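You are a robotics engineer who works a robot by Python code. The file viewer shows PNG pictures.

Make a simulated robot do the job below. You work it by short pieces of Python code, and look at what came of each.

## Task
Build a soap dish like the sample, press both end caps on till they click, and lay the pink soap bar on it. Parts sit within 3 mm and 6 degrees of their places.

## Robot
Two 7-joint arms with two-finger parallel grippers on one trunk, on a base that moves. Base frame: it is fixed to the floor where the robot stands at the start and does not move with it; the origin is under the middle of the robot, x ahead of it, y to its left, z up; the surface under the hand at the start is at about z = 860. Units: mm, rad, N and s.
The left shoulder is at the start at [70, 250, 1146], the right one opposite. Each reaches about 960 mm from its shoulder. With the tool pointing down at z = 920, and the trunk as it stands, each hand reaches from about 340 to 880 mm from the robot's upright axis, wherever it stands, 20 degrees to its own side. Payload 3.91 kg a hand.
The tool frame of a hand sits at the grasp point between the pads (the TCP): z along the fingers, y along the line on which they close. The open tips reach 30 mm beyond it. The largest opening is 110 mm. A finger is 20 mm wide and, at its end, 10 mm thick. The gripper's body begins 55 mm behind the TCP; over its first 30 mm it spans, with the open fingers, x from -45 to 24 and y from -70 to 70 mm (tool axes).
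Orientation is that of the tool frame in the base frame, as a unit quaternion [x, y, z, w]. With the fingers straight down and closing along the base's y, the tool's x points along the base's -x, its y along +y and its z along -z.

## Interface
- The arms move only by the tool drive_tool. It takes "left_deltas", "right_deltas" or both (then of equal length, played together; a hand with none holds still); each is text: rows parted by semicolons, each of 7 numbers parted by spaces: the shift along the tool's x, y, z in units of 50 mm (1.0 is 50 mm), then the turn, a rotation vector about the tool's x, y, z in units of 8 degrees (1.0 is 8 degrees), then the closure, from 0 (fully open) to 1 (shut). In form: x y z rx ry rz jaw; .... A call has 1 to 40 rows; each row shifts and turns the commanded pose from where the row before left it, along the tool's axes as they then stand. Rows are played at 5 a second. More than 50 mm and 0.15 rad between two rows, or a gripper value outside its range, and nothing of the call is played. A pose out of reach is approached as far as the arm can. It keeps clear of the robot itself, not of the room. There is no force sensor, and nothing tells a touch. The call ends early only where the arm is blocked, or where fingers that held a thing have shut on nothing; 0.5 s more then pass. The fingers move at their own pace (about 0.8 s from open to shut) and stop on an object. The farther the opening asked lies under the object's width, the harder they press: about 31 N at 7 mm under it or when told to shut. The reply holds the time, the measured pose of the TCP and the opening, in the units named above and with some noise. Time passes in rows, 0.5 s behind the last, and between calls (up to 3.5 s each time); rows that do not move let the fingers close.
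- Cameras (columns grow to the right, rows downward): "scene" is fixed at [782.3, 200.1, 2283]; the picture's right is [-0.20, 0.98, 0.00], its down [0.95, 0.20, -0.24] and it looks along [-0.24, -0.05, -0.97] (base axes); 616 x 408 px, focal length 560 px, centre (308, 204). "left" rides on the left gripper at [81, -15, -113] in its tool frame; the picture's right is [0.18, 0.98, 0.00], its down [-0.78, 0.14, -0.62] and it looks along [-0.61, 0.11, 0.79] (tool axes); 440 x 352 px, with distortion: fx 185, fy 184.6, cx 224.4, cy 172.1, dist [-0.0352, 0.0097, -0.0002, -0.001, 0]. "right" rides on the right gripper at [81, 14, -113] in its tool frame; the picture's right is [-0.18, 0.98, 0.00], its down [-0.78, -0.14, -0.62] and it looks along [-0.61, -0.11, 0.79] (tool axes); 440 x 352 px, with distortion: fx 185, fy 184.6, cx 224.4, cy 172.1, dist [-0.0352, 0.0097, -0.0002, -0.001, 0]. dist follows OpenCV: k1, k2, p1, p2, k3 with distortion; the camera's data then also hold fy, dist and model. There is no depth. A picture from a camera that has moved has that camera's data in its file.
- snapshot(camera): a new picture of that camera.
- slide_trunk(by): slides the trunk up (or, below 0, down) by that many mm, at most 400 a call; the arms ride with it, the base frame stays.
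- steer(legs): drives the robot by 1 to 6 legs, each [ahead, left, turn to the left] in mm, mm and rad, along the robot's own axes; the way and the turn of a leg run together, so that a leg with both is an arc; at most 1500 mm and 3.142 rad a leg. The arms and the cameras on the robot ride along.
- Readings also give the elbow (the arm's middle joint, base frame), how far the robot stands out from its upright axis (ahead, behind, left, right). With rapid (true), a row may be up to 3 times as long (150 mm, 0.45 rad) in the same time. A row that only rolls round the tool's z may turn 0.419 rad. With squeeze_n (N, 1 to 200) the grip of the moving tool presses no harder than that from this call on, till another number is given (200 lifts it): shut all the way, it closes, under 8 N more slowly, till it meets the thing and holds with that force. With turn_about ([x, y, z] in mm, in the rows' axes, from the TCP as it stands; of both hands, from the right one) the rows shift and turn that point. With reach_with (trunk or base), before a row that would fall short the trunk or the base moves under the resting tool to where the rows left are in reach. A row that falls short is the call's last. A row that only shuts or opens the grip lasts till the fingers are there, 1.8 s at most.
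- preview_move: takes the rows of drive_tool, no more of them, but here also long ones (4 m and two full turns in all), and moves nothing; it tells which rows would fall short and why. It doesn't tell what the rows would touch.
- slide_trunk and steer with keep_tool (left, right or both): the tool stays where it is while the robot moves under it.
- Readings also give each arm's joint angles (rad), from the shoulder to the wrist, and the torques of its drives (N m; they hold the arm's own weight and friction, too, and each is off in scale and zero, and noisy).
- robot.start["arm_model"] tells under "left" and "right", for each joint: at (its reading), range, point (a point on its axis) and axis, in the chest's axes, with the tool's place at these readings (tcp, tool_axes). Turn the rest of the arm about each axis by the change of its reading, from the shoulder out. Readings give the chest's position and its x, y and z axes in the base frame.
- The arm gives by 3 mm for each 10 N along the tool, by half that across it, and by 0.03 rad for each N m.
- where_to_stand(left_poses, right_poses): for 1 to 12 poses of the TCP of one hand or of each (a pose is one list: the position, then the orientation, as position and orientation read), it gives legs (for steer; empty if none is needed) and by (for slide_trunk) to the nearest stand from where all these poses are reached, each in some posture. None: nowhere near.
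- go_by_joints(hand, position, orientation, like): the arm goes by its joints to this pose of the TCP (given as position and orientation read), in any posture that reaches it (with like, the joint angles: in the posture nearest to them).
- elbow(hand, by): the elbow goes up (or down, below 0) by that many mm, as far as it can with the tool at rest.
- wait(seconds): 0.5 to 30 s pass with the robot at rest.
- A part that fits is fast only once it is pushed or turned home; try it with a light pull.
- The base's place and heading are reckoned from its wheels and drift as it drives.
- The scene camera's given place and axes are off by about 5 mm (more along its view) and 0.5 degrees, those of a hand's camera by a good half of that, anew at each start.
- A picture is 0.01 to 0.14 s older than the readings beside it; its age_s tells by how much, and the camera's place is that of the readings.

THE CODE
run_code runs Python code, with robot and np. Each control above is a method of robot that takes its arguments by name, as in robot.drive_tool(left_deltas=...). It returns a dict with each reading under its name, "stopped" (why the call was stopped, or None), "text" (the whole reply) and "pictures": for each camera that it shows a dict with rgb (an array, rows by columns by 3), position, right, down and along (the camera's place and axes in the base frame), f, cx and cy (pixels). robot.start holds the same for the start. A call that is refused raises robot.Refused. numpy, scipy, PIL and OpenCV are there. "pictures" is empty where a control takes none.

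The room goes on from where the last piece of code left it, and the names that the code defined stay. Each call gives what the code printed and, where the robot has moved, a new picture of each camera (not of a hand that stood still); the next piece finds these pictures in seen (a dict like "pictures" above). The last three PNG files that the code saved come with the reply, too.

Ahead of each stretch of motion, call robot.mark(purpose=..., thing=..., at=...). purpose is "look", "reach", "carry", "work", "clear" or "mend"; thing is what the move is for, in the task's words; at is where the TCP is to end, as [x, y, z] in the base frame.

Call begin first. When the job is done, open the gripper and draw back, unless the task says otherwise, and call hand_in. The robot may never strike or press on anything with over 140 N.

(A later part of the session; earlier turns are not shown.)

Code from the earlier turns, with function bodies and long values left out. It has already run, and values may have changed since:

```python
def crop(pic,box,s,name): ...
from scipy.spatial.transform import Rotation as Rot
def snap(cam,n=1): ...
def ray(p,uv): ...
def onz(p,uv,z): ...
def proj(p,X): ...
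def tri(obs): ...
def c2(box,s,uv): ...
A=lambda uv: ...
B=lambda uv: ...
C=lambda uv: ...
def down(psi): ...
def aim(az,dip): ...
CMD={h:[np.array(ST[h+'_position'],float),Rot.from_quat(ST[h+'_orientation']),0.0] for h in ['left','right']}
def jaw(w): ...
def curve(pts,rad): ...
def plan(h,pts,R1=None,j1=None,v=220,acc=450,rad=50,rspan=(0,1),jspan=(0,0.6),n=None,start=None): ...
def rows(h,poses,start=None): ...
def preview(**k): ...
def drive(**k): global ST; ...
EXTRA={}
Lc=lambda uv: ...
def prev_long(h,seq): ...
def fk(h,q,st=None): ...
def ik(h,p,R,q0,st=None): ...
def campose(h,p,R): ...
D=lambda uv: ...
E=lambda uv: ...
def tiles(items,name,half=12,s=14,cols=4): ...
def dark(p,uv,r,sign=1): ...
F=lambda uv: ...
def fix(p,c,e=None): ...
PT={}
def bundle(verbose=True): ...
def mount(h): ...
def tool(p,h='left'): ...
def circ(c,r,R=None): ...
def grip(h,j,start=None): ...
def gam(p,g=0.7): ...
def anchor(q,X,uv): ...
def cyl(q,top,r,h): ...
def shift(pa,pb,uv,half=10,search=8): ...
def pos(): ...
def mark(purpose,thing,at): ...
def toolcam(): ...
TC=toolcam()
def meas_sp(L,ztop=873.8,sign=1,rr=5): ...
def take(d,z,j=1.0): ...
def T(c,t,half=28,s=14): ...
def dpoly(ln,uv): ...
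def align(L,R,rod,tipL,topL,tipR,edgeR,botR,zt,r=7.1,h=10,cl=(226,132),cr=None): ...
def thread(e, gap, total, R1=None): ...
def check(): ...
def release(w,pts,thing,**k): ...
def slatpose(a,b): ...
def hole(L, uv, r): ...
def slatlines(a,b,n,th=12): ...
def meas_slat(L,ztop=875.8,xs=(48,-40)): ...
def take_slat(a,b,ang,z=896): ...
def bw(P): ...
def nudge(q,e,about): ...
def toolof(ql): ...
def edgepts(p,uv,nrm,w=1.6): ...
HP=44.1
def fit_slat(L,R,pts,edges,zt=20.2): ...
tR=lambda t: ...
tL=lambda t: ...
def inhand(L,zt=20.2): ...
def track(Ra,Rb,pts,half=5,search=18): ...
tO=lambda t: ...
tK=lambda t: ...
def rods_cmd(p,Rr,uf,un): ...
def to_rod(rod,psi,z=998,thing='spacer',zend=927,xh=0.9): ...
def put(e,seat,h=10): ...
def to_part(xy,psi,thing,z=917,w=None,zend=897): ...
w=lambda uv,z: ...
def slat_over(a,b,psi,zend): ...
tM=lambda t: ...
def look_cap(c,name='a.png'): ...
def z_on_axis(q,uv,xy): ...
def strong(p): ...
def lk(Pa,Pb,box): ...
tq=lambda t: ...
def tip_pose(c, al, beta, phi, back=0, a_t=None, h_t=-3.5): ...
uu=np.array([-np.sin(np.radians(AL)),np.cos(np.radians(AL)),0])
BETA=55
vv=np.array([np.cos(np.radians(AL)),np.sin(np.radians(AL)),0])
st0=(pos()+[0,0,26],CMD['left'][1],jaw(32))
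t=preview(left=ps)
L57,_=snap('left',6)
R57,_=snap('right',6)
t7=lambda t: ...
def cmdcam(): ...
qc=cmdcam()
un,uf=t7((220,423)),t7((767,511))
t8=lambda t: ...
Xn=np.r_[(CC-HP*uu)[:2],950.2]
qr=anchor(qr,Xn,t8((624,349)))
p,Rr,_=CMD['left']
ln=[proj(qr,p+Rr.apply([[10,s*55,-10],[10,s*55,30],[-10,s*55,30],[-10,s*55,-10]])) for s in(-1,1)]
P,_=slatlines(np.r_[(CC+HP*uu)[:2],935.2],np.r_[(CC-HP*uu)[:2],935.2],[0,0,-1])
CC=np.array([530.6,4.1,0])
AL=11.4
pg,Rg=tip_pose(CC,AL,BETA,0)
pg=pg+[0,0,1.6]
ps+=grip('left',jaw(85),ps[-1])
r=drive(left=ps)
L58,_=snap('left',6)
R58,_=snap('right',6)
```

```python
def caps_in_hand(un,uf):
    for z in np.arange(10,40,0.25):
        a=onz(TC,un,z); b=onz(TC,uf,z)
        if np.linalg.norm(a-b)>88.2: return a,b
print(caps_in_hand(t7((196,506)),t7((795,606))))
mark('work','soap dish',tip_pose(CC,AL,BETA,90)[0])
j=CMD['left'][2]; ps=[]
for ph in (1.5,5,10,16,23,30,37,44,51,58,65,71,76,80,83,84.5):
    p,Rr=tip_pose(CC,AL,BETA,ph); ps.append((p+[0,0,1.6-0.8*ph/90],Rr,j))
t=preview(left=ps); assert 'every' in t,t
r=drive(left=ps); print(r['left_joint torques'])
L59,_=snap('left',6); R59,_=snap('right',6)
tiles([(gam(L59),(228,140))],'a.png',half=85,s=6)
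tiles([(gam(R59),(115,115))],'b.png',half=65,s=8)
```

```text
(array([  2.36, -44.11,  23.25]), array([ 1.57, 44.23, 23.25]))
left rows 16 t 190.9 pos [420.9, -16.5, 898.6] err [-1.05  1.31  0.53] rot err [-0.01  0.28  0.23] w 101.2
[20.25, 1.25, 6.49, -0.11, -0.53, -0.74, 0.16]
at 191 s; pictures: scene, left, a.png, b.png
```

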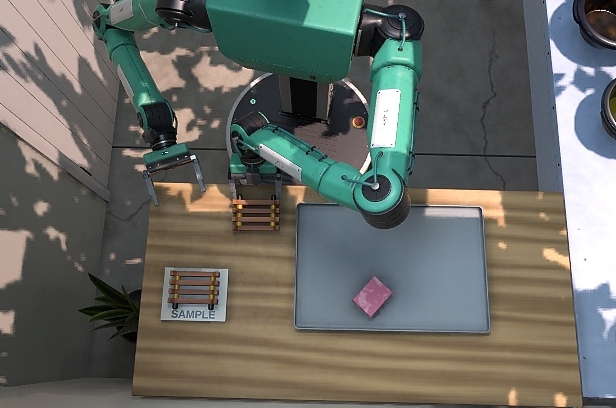

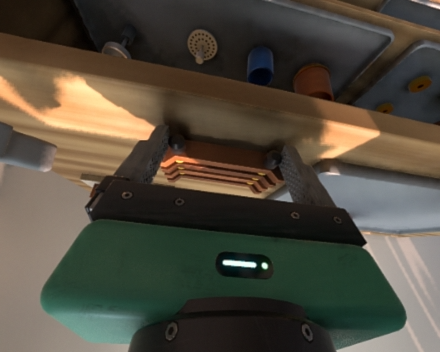

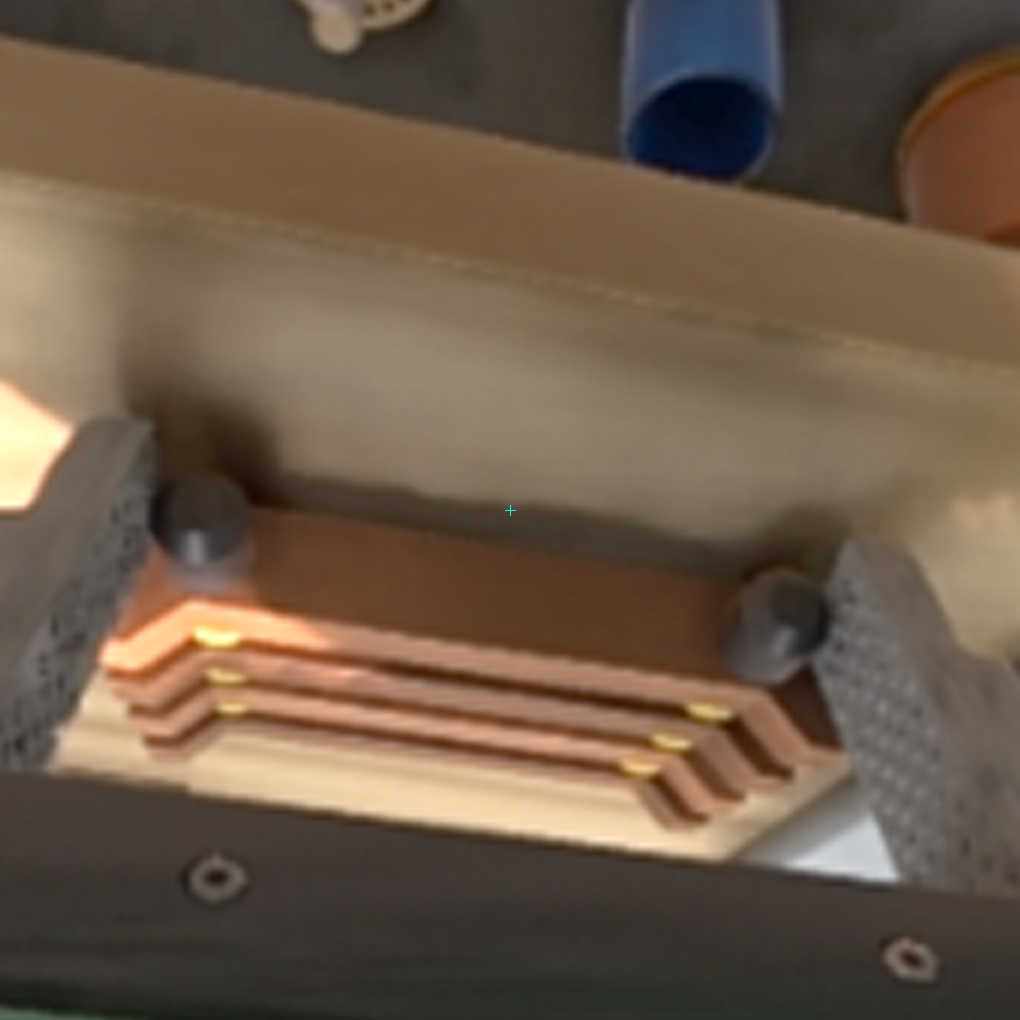

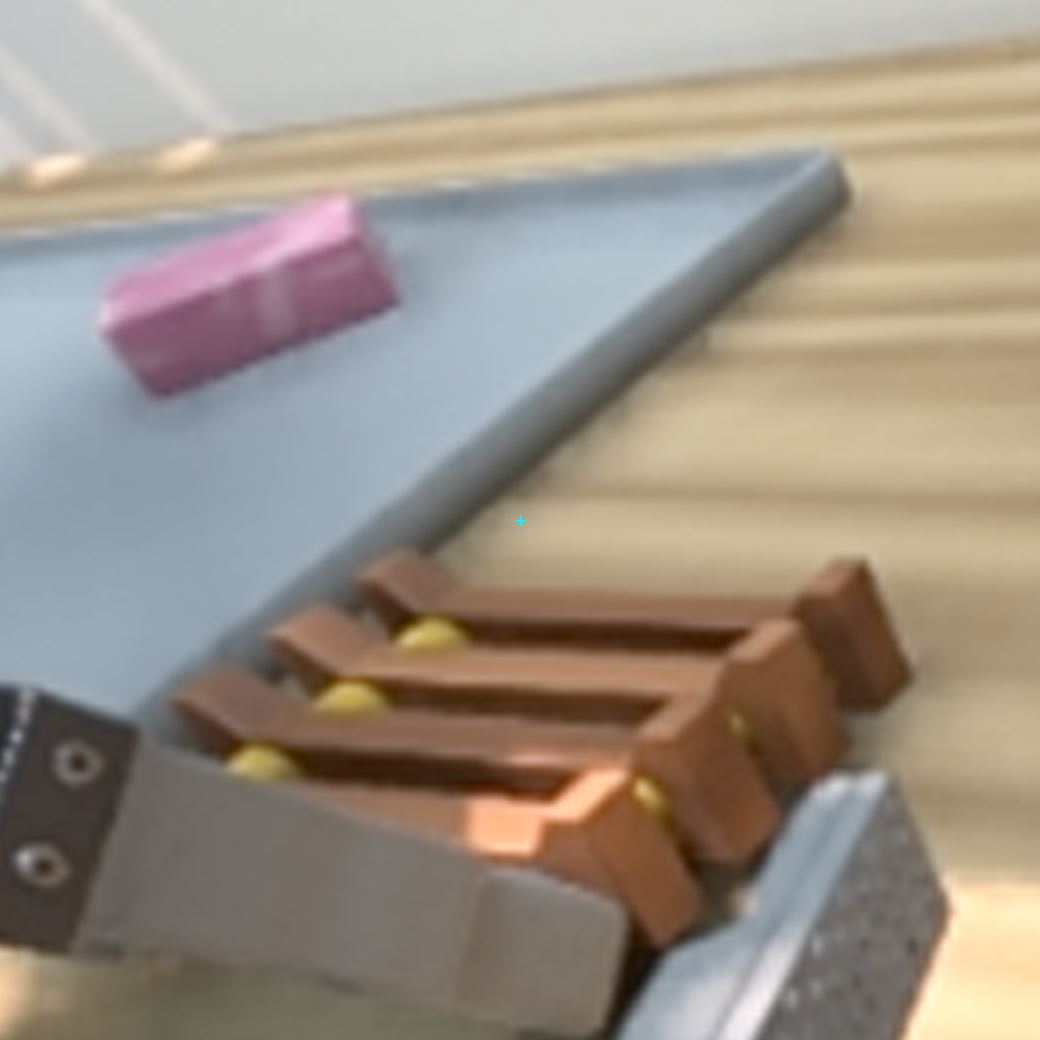

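```python
j=CMD['left'][2]; ps=[]
for ph in (86.5,88.3,89.5):
    p,Rr=tip_pose(CC,AL,BETA,ph); ps.append((p+[0,0,0.6],Rr,j))
r=drive(left=ps); print(r['left_joint torques'])
bk=CMD['left'][1].apply([0,0,-1])
r=release(110,[pos()+bk*16+[0,0,3],pos()+bk*25+[0,0,25]],'soap dish',rad=12)
L60,_=snap('left',4)
SO=np.mean([PT['so%d'%i] for i in range(1,5)],0)
tg=np.r_[SO[:2]+[1.5,-1],935]
mark('reach','pink soap bar',np.r_[SO[:2],899])
ps=plan('left',[pos()+[10,40,45],tg+[-15,-25,45],tg],down(-30.2),jaw(82),rad=[50,45],rspan=(0.03,0.9),jspan=(0.3,0.8))
t=preview(left=ps); assert 'every' in t,t
r=drive(left=ps)
L61,_=snap('left',5); R61,_=snap('right',5); S61,_=snap('scene',5)
tiles([(gam(L61),(228,130))],'a.png',half=65,s=7)
crop(S61,(150,180,310,335),6,'b.png')
```

```text
left rows 3 t 193.9 pos [415.8, -17.6, 890.4] err [-3.12  0.82  1.61] rot err [0.01 0.11 0.15] w 101.2
[19.04, 1.62, 5.6, 0.75, 0.4, -0.29, -0.04]
left rows 5 t 195.6 pos [404.8, -20.7, 935.4] err [-0.23  0.52  1.01] rot err [0.12 0.15 0.17] w 109.9
left rows 13 t 199.5 pos [626.9, 323.2, 936.1] err [-0.14 -0.58  1.1 ] rot err [ 0.11 -0.03  0.07] w 81.0
at 200 s; pictures: scene, left, a.png, b.png
```

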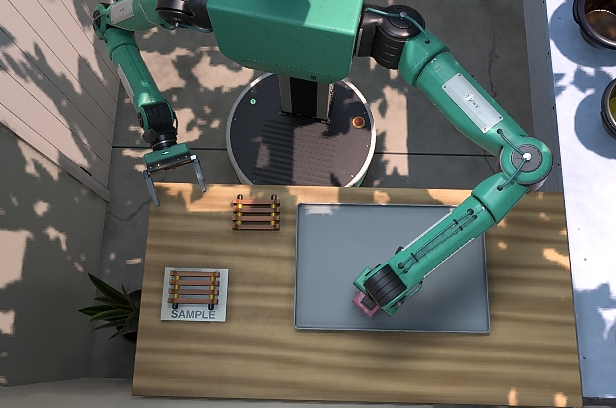

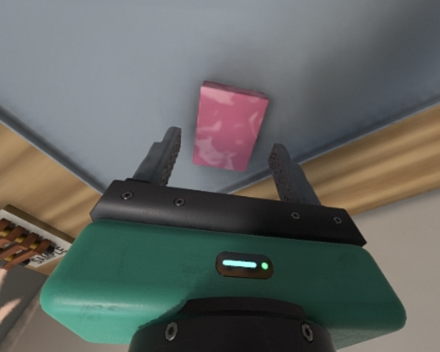

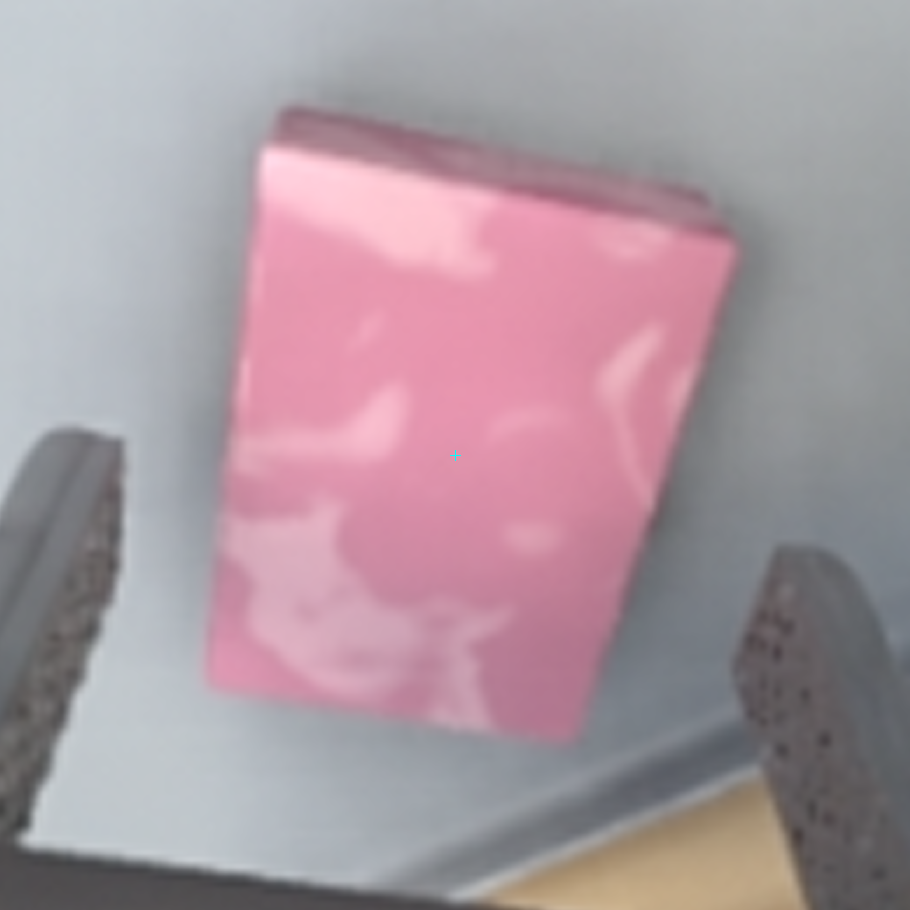

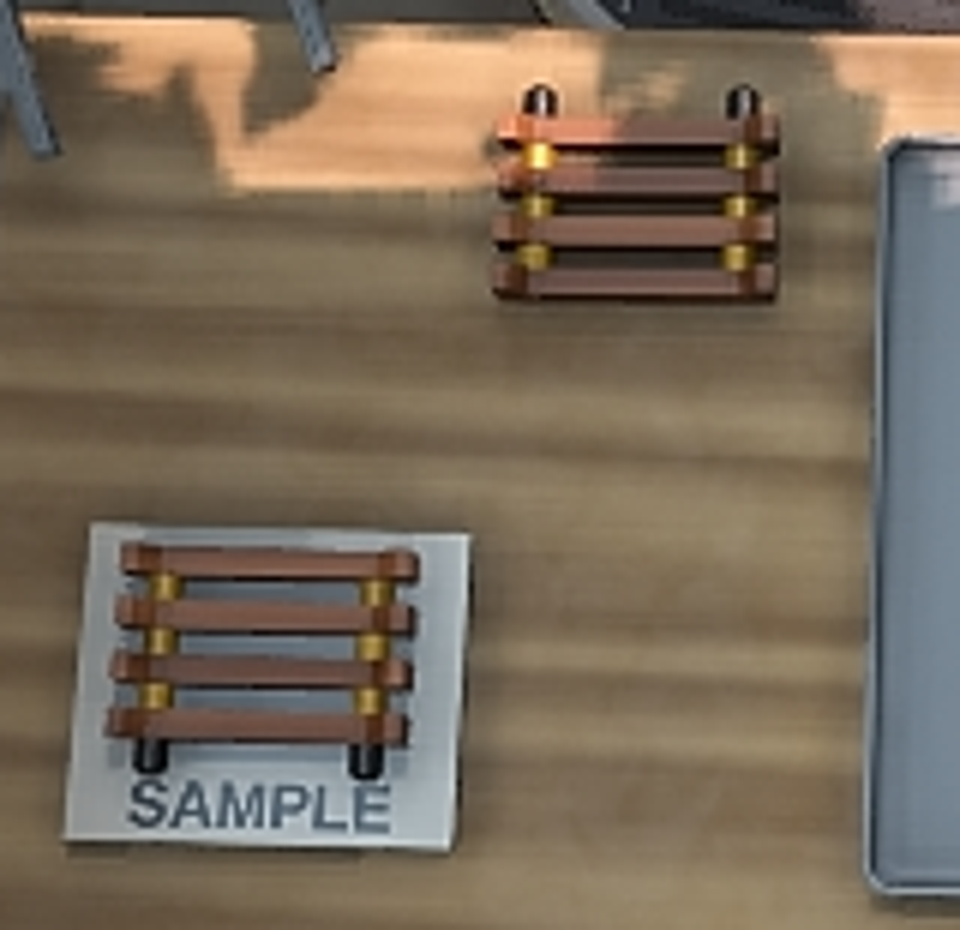

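```python
t9=lambda t:T((228,130),t,65,7)
cs=np.array([onz(TC,t9(t),935.8-887) for t in [(262,143),(740,240),(574,744),(204,688)]]); print(cs)
c=cs.mean(0); d=(cs[0]+cs[1]-cs[2]-cs[3]); ang=np.degrees(np.arctan2(d[1],d[0])); print(c,ang)
qs=fix(S61,'scene'); sp=np.array([onz(qs,c2((150,180),6,t),870) for t in [(539,156),(742,156),(536,256),(738,256)]]); print('dish',sp.mean(0),np.degrees(np.arctan2(*(sp[1]+sp[3]-sp[0]-sp[2])[1::-1])))
Rr=CMD['left'][1]; dd=Rr.apply([c[0]-0.5,c[1],0])
ps=plan('left',[np.r_[pos()[:2]+dd[:2],899]],Rr*Rot.from_euler('z',ang,degrees=True),v=80,acc=250); ps+=grip('left',jaw(45),ps[-1])
r=drive(left=ps)
assert 53<r['left_gripper_width']<62
tg=np.array([483.5,-5.9,936])
mark('carry','pink soap bar',np.r_[tg[:2],911])
ps=plan('left',[pos()+[0,0,62],tg+[0,0,25],tg],down(-78.6),rad=[45,25],rspan=(0.08,0.92),v=200,acc=350)
t=preview(left=ps); assert 'every' in t,t
r=drive(left=ps)
L62,_=snap('left',5); R62,_=snap('right',5)
tiles([(gam(L62),(230,125))],'a.png',half=72,s=7)
tiles([(gam(R62),(115,115))],'b.png',half=65,s=8)
```

```text
[[ 42.16 -29.98  48.8 ]
 [ 41.65  29.46  48.8 ]
 [-39.14  28.64  48.8 ]
 [-38.78 -30.78  48.8 ]]
[ 1.48 -0.66 48.8 ] 0.5745246224818535
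dish [480.85  -4.41 870.  ] 102.22448823399645
left rows 5 t 201.7 pos [623.9, 324.9, 899.7] err [-1.96  1.21  0.7 ] rot err [0.2  0.3  0.28] w 59.6
left rows 14 t 205.5 pos [481.8, -4.6, 936.1] err [-1.7  1.3  0.1] rot err [0.   0.   0.21] w 59.6
at 206 s; pictures: scene, left, a.png, b.png
```

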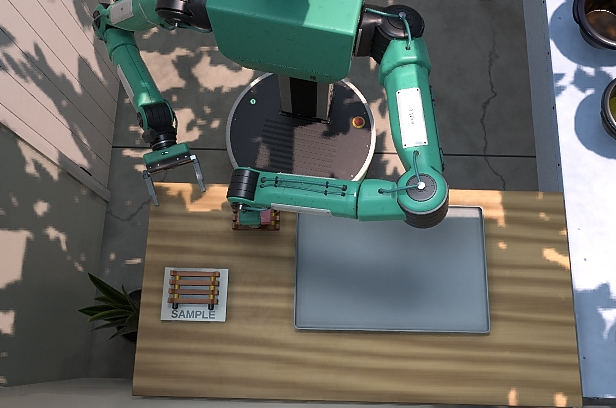

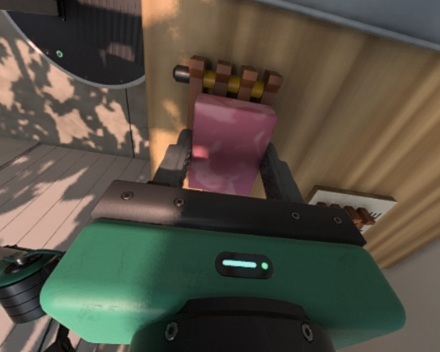

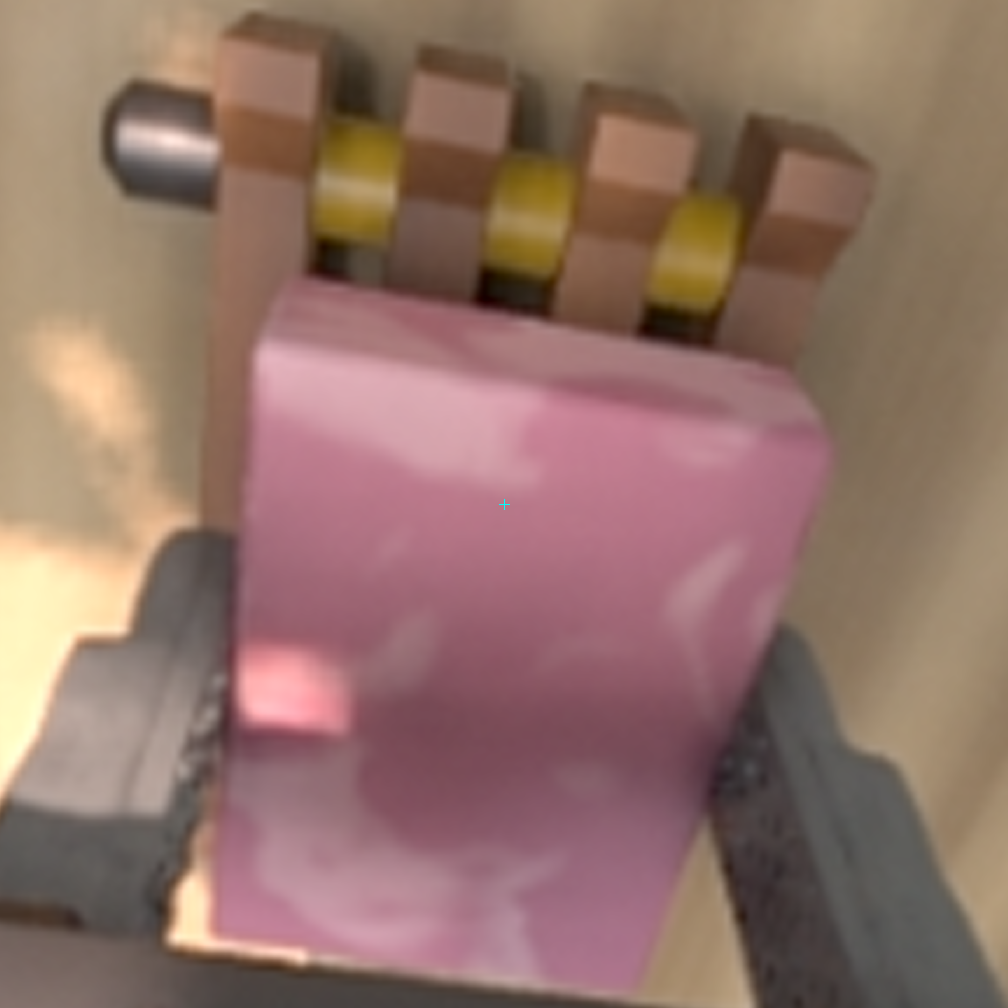

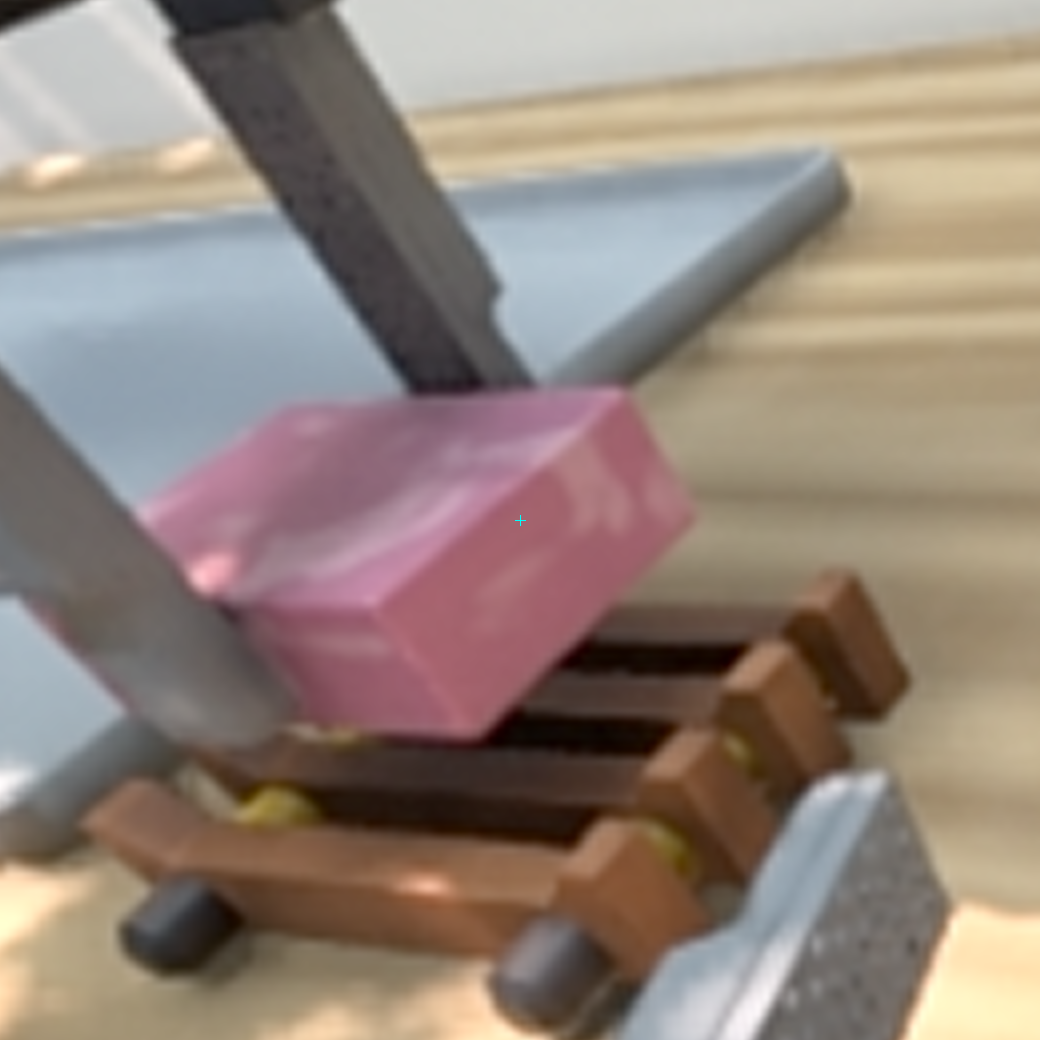

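```python
ta=lambda t:T((230,125),t,72,7)
hs=np.array([onz(TC,ta(t),52.8) for t in [(224,42),(874,170)]]); ss=np.array([onz(TC,ta(t),12.7) for t in [(254,345),(834,443)]])
print(hs,ss)
ah=np.degrees(np.arctan2(-(hs[1]-hs[0])[0],(hs[1]-hs[0])[1])); as_=np.degrees(np.arctan2(-(ss[1]-ss[0])[0],(ss[1]-ss[0])[1]))
dc=hs.mean(0)-Rot.from_euler('z',ah,degrees=True).apply([60,0,0]); sc=ss.mean(0)-[40.3,0,0]; print(dc,sc,ah,as_)
dd=CMD['left'][1].apply(np.r_[(dc-sc)[:2],0]); print(dd); assert np.linalg.norm(dd)<4
r=drive(left=plan('left',[np.r_[pos()[:2]+dd[:2],911.3]],CMD['left'][1]*Rot.from_euler('z',ah-as_,degrees=True),v=40,acc=80)); print(r['left_joint torques'])
R63,_=snap('right',5); tiles([(gam(R63),(115,125))],'b.png',half=65,s=8)
```

```text
[[ 59.34 -40.44  52.8 ]
 [ 60.09  36.48  52.8 ]] [[ 39.45 -30.13  12.7 ]
 [ 40.31  29.07  12.7 ]]
[-0.28 -1.39 52.8 ] [-0.42 -0.53 12.7 ] -0.5590120116449158 -0.8316043882729118
[-0.88 -0.03  0.  ]
left rows 6 t 207.0 pos [480.3, -5.4, 912.3] err [-2.32  0.53  1.  ] rot err [ 0.02 -0.16 -0.  ] w 59.6
[21.53, -0.59, 6.84, -0.7, 0.07, 0.47, 0.3]
at 207 s; pictures: scene, left, b.png
```

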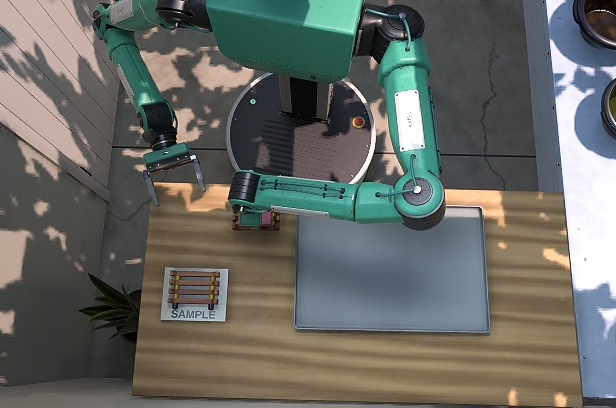

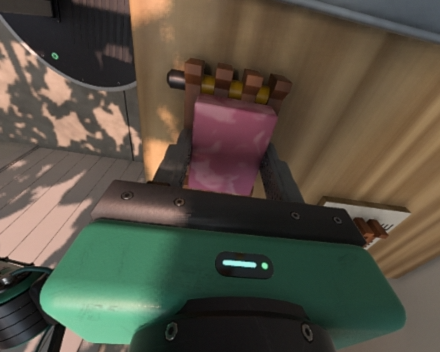

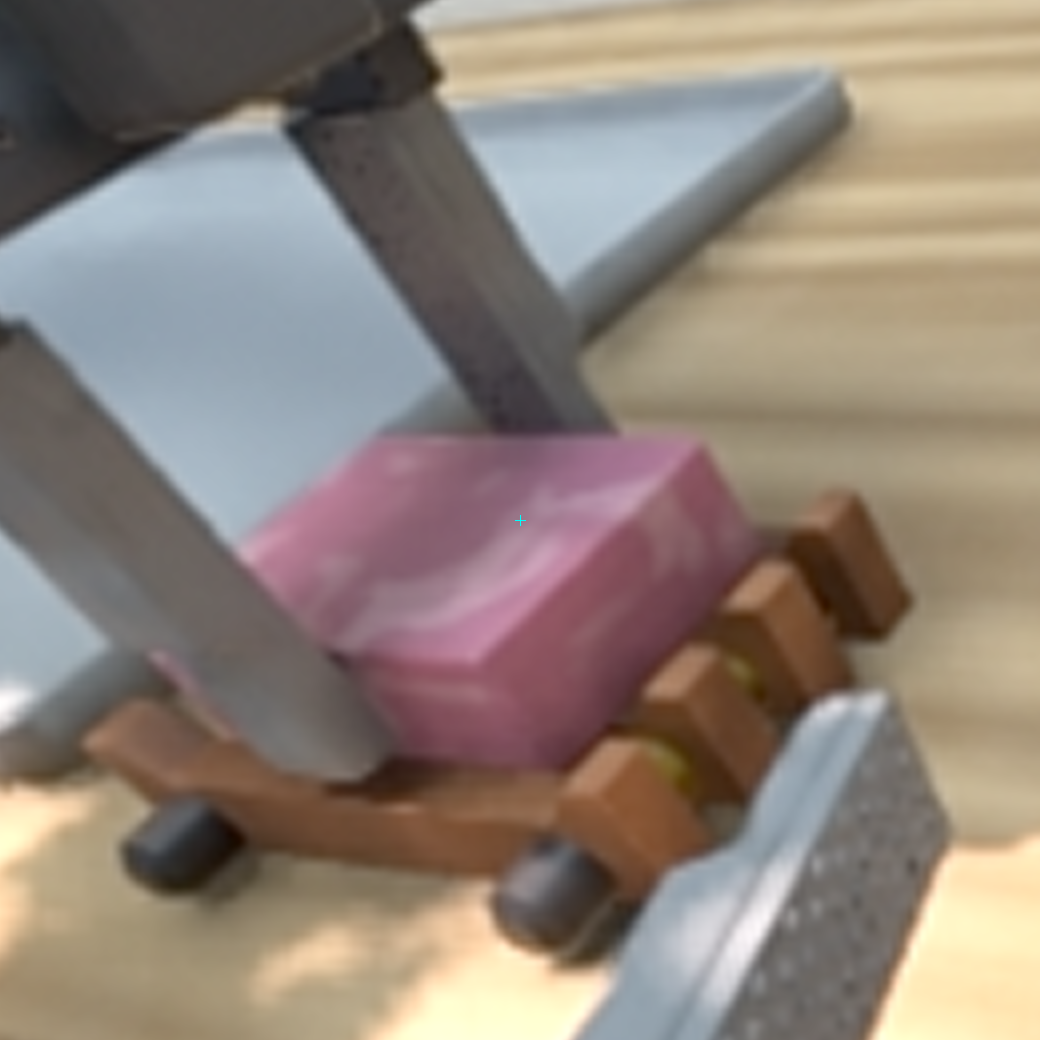

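```python
end=np.array([490,110,1040.])
mark('clear','pink soap bar',end)
pl=grip('left',jaw(85)); pl+=plan('left',[pos()+[0,0,70],end],j1=0.0,start=pl[-1],rad=45)
pr=[tuple(CMD['right'])]+plan('right',[[472,-250,970]],n=len(pl)-1)
t=preview(left=pl,right=pr); print(t)
r=drive(left=pl,right=pr) if t.count('short')==0 else drive(left=pl)
L64,_=snap('left',5); R64,_=snap('right',5); S64,_=snap('scene',5)
crop(S64,(150,180,310,335),6,'a.png')
tiles([(gam(R64),proj(fix(R64,'right'),[481,-5,875]))],'b.png',half=50,s=10)
```

```text
every row is in reach
left rows 8 t 209.4 pos [489.0, 110.9, 1039.2] err [-1.   0.9 -0.8] rot err [0.15 0.18 0.07] w 108.5
right rows 8 t 209.4 pos [472.2, -250.8, 970.6] err [ 0.2 -0.8  0.6] rot err [ 0.26 -0.27  0.25] w 110.1
at 209 s; pictures: scene, right, left, a.png, b.png
```

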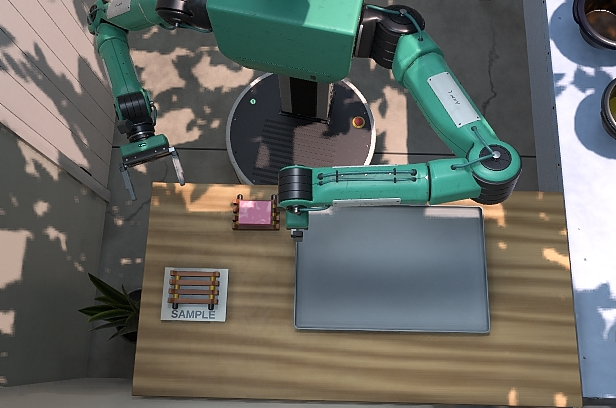

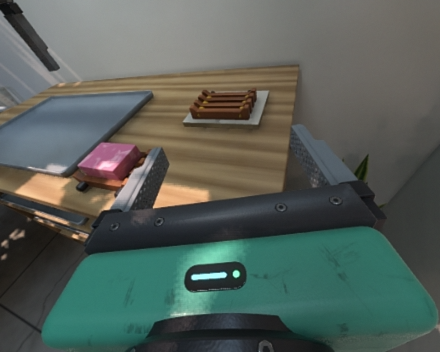

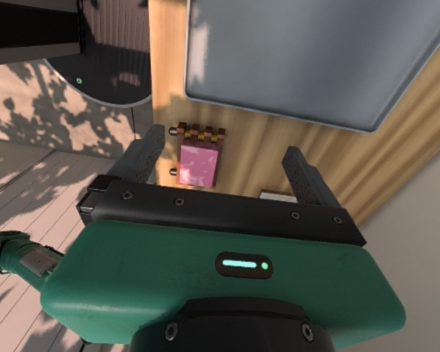

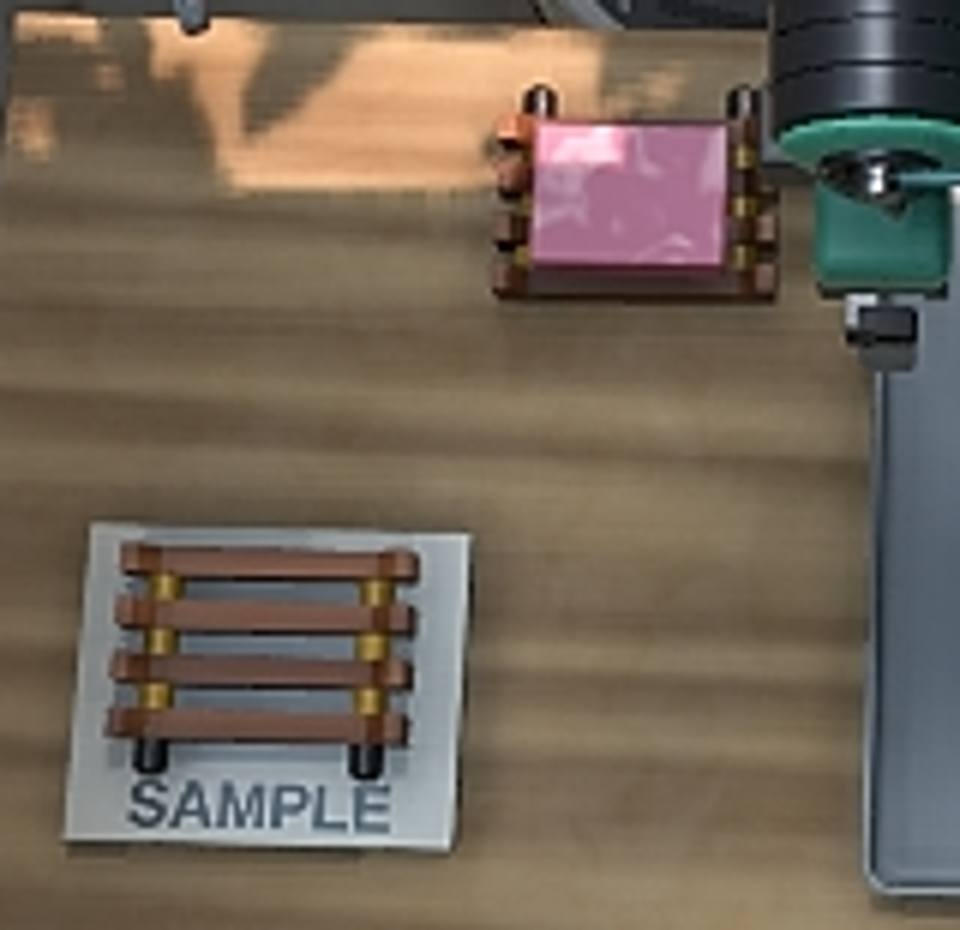

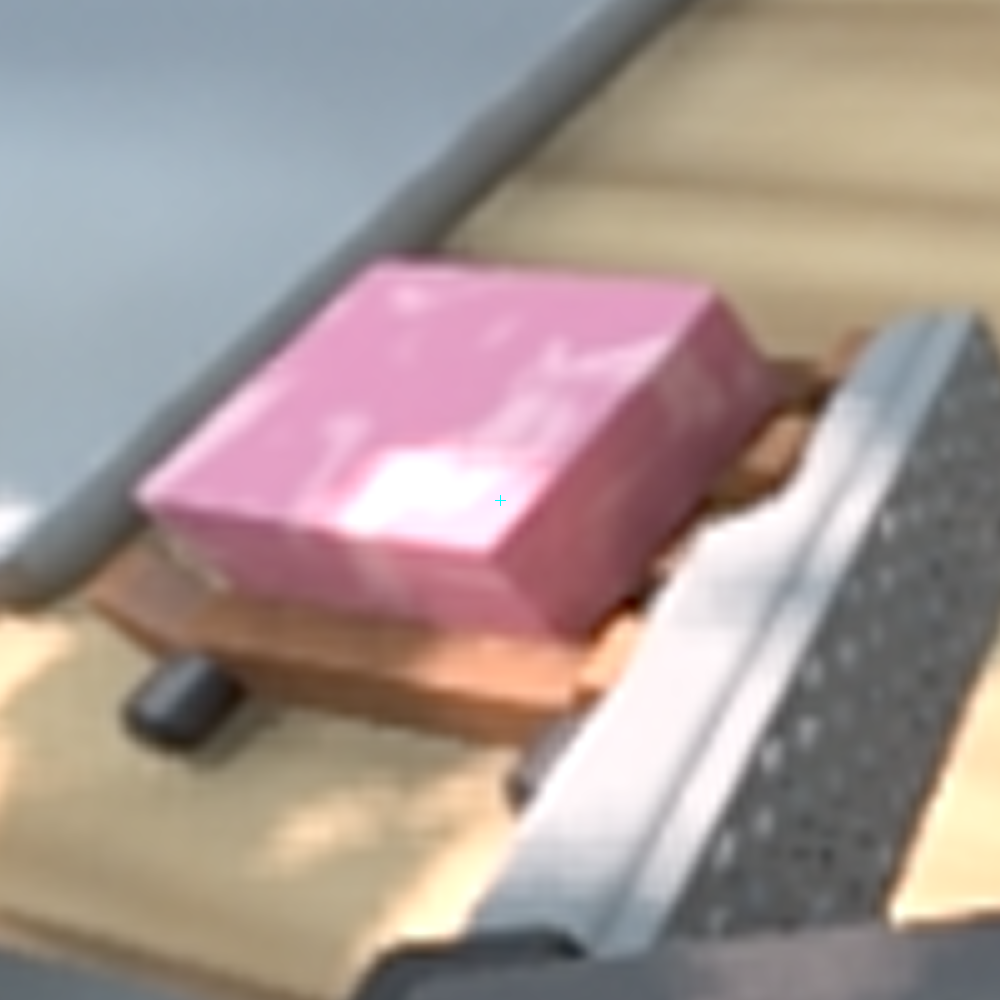

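Request:
hand_in()

```text
Handed in.
```

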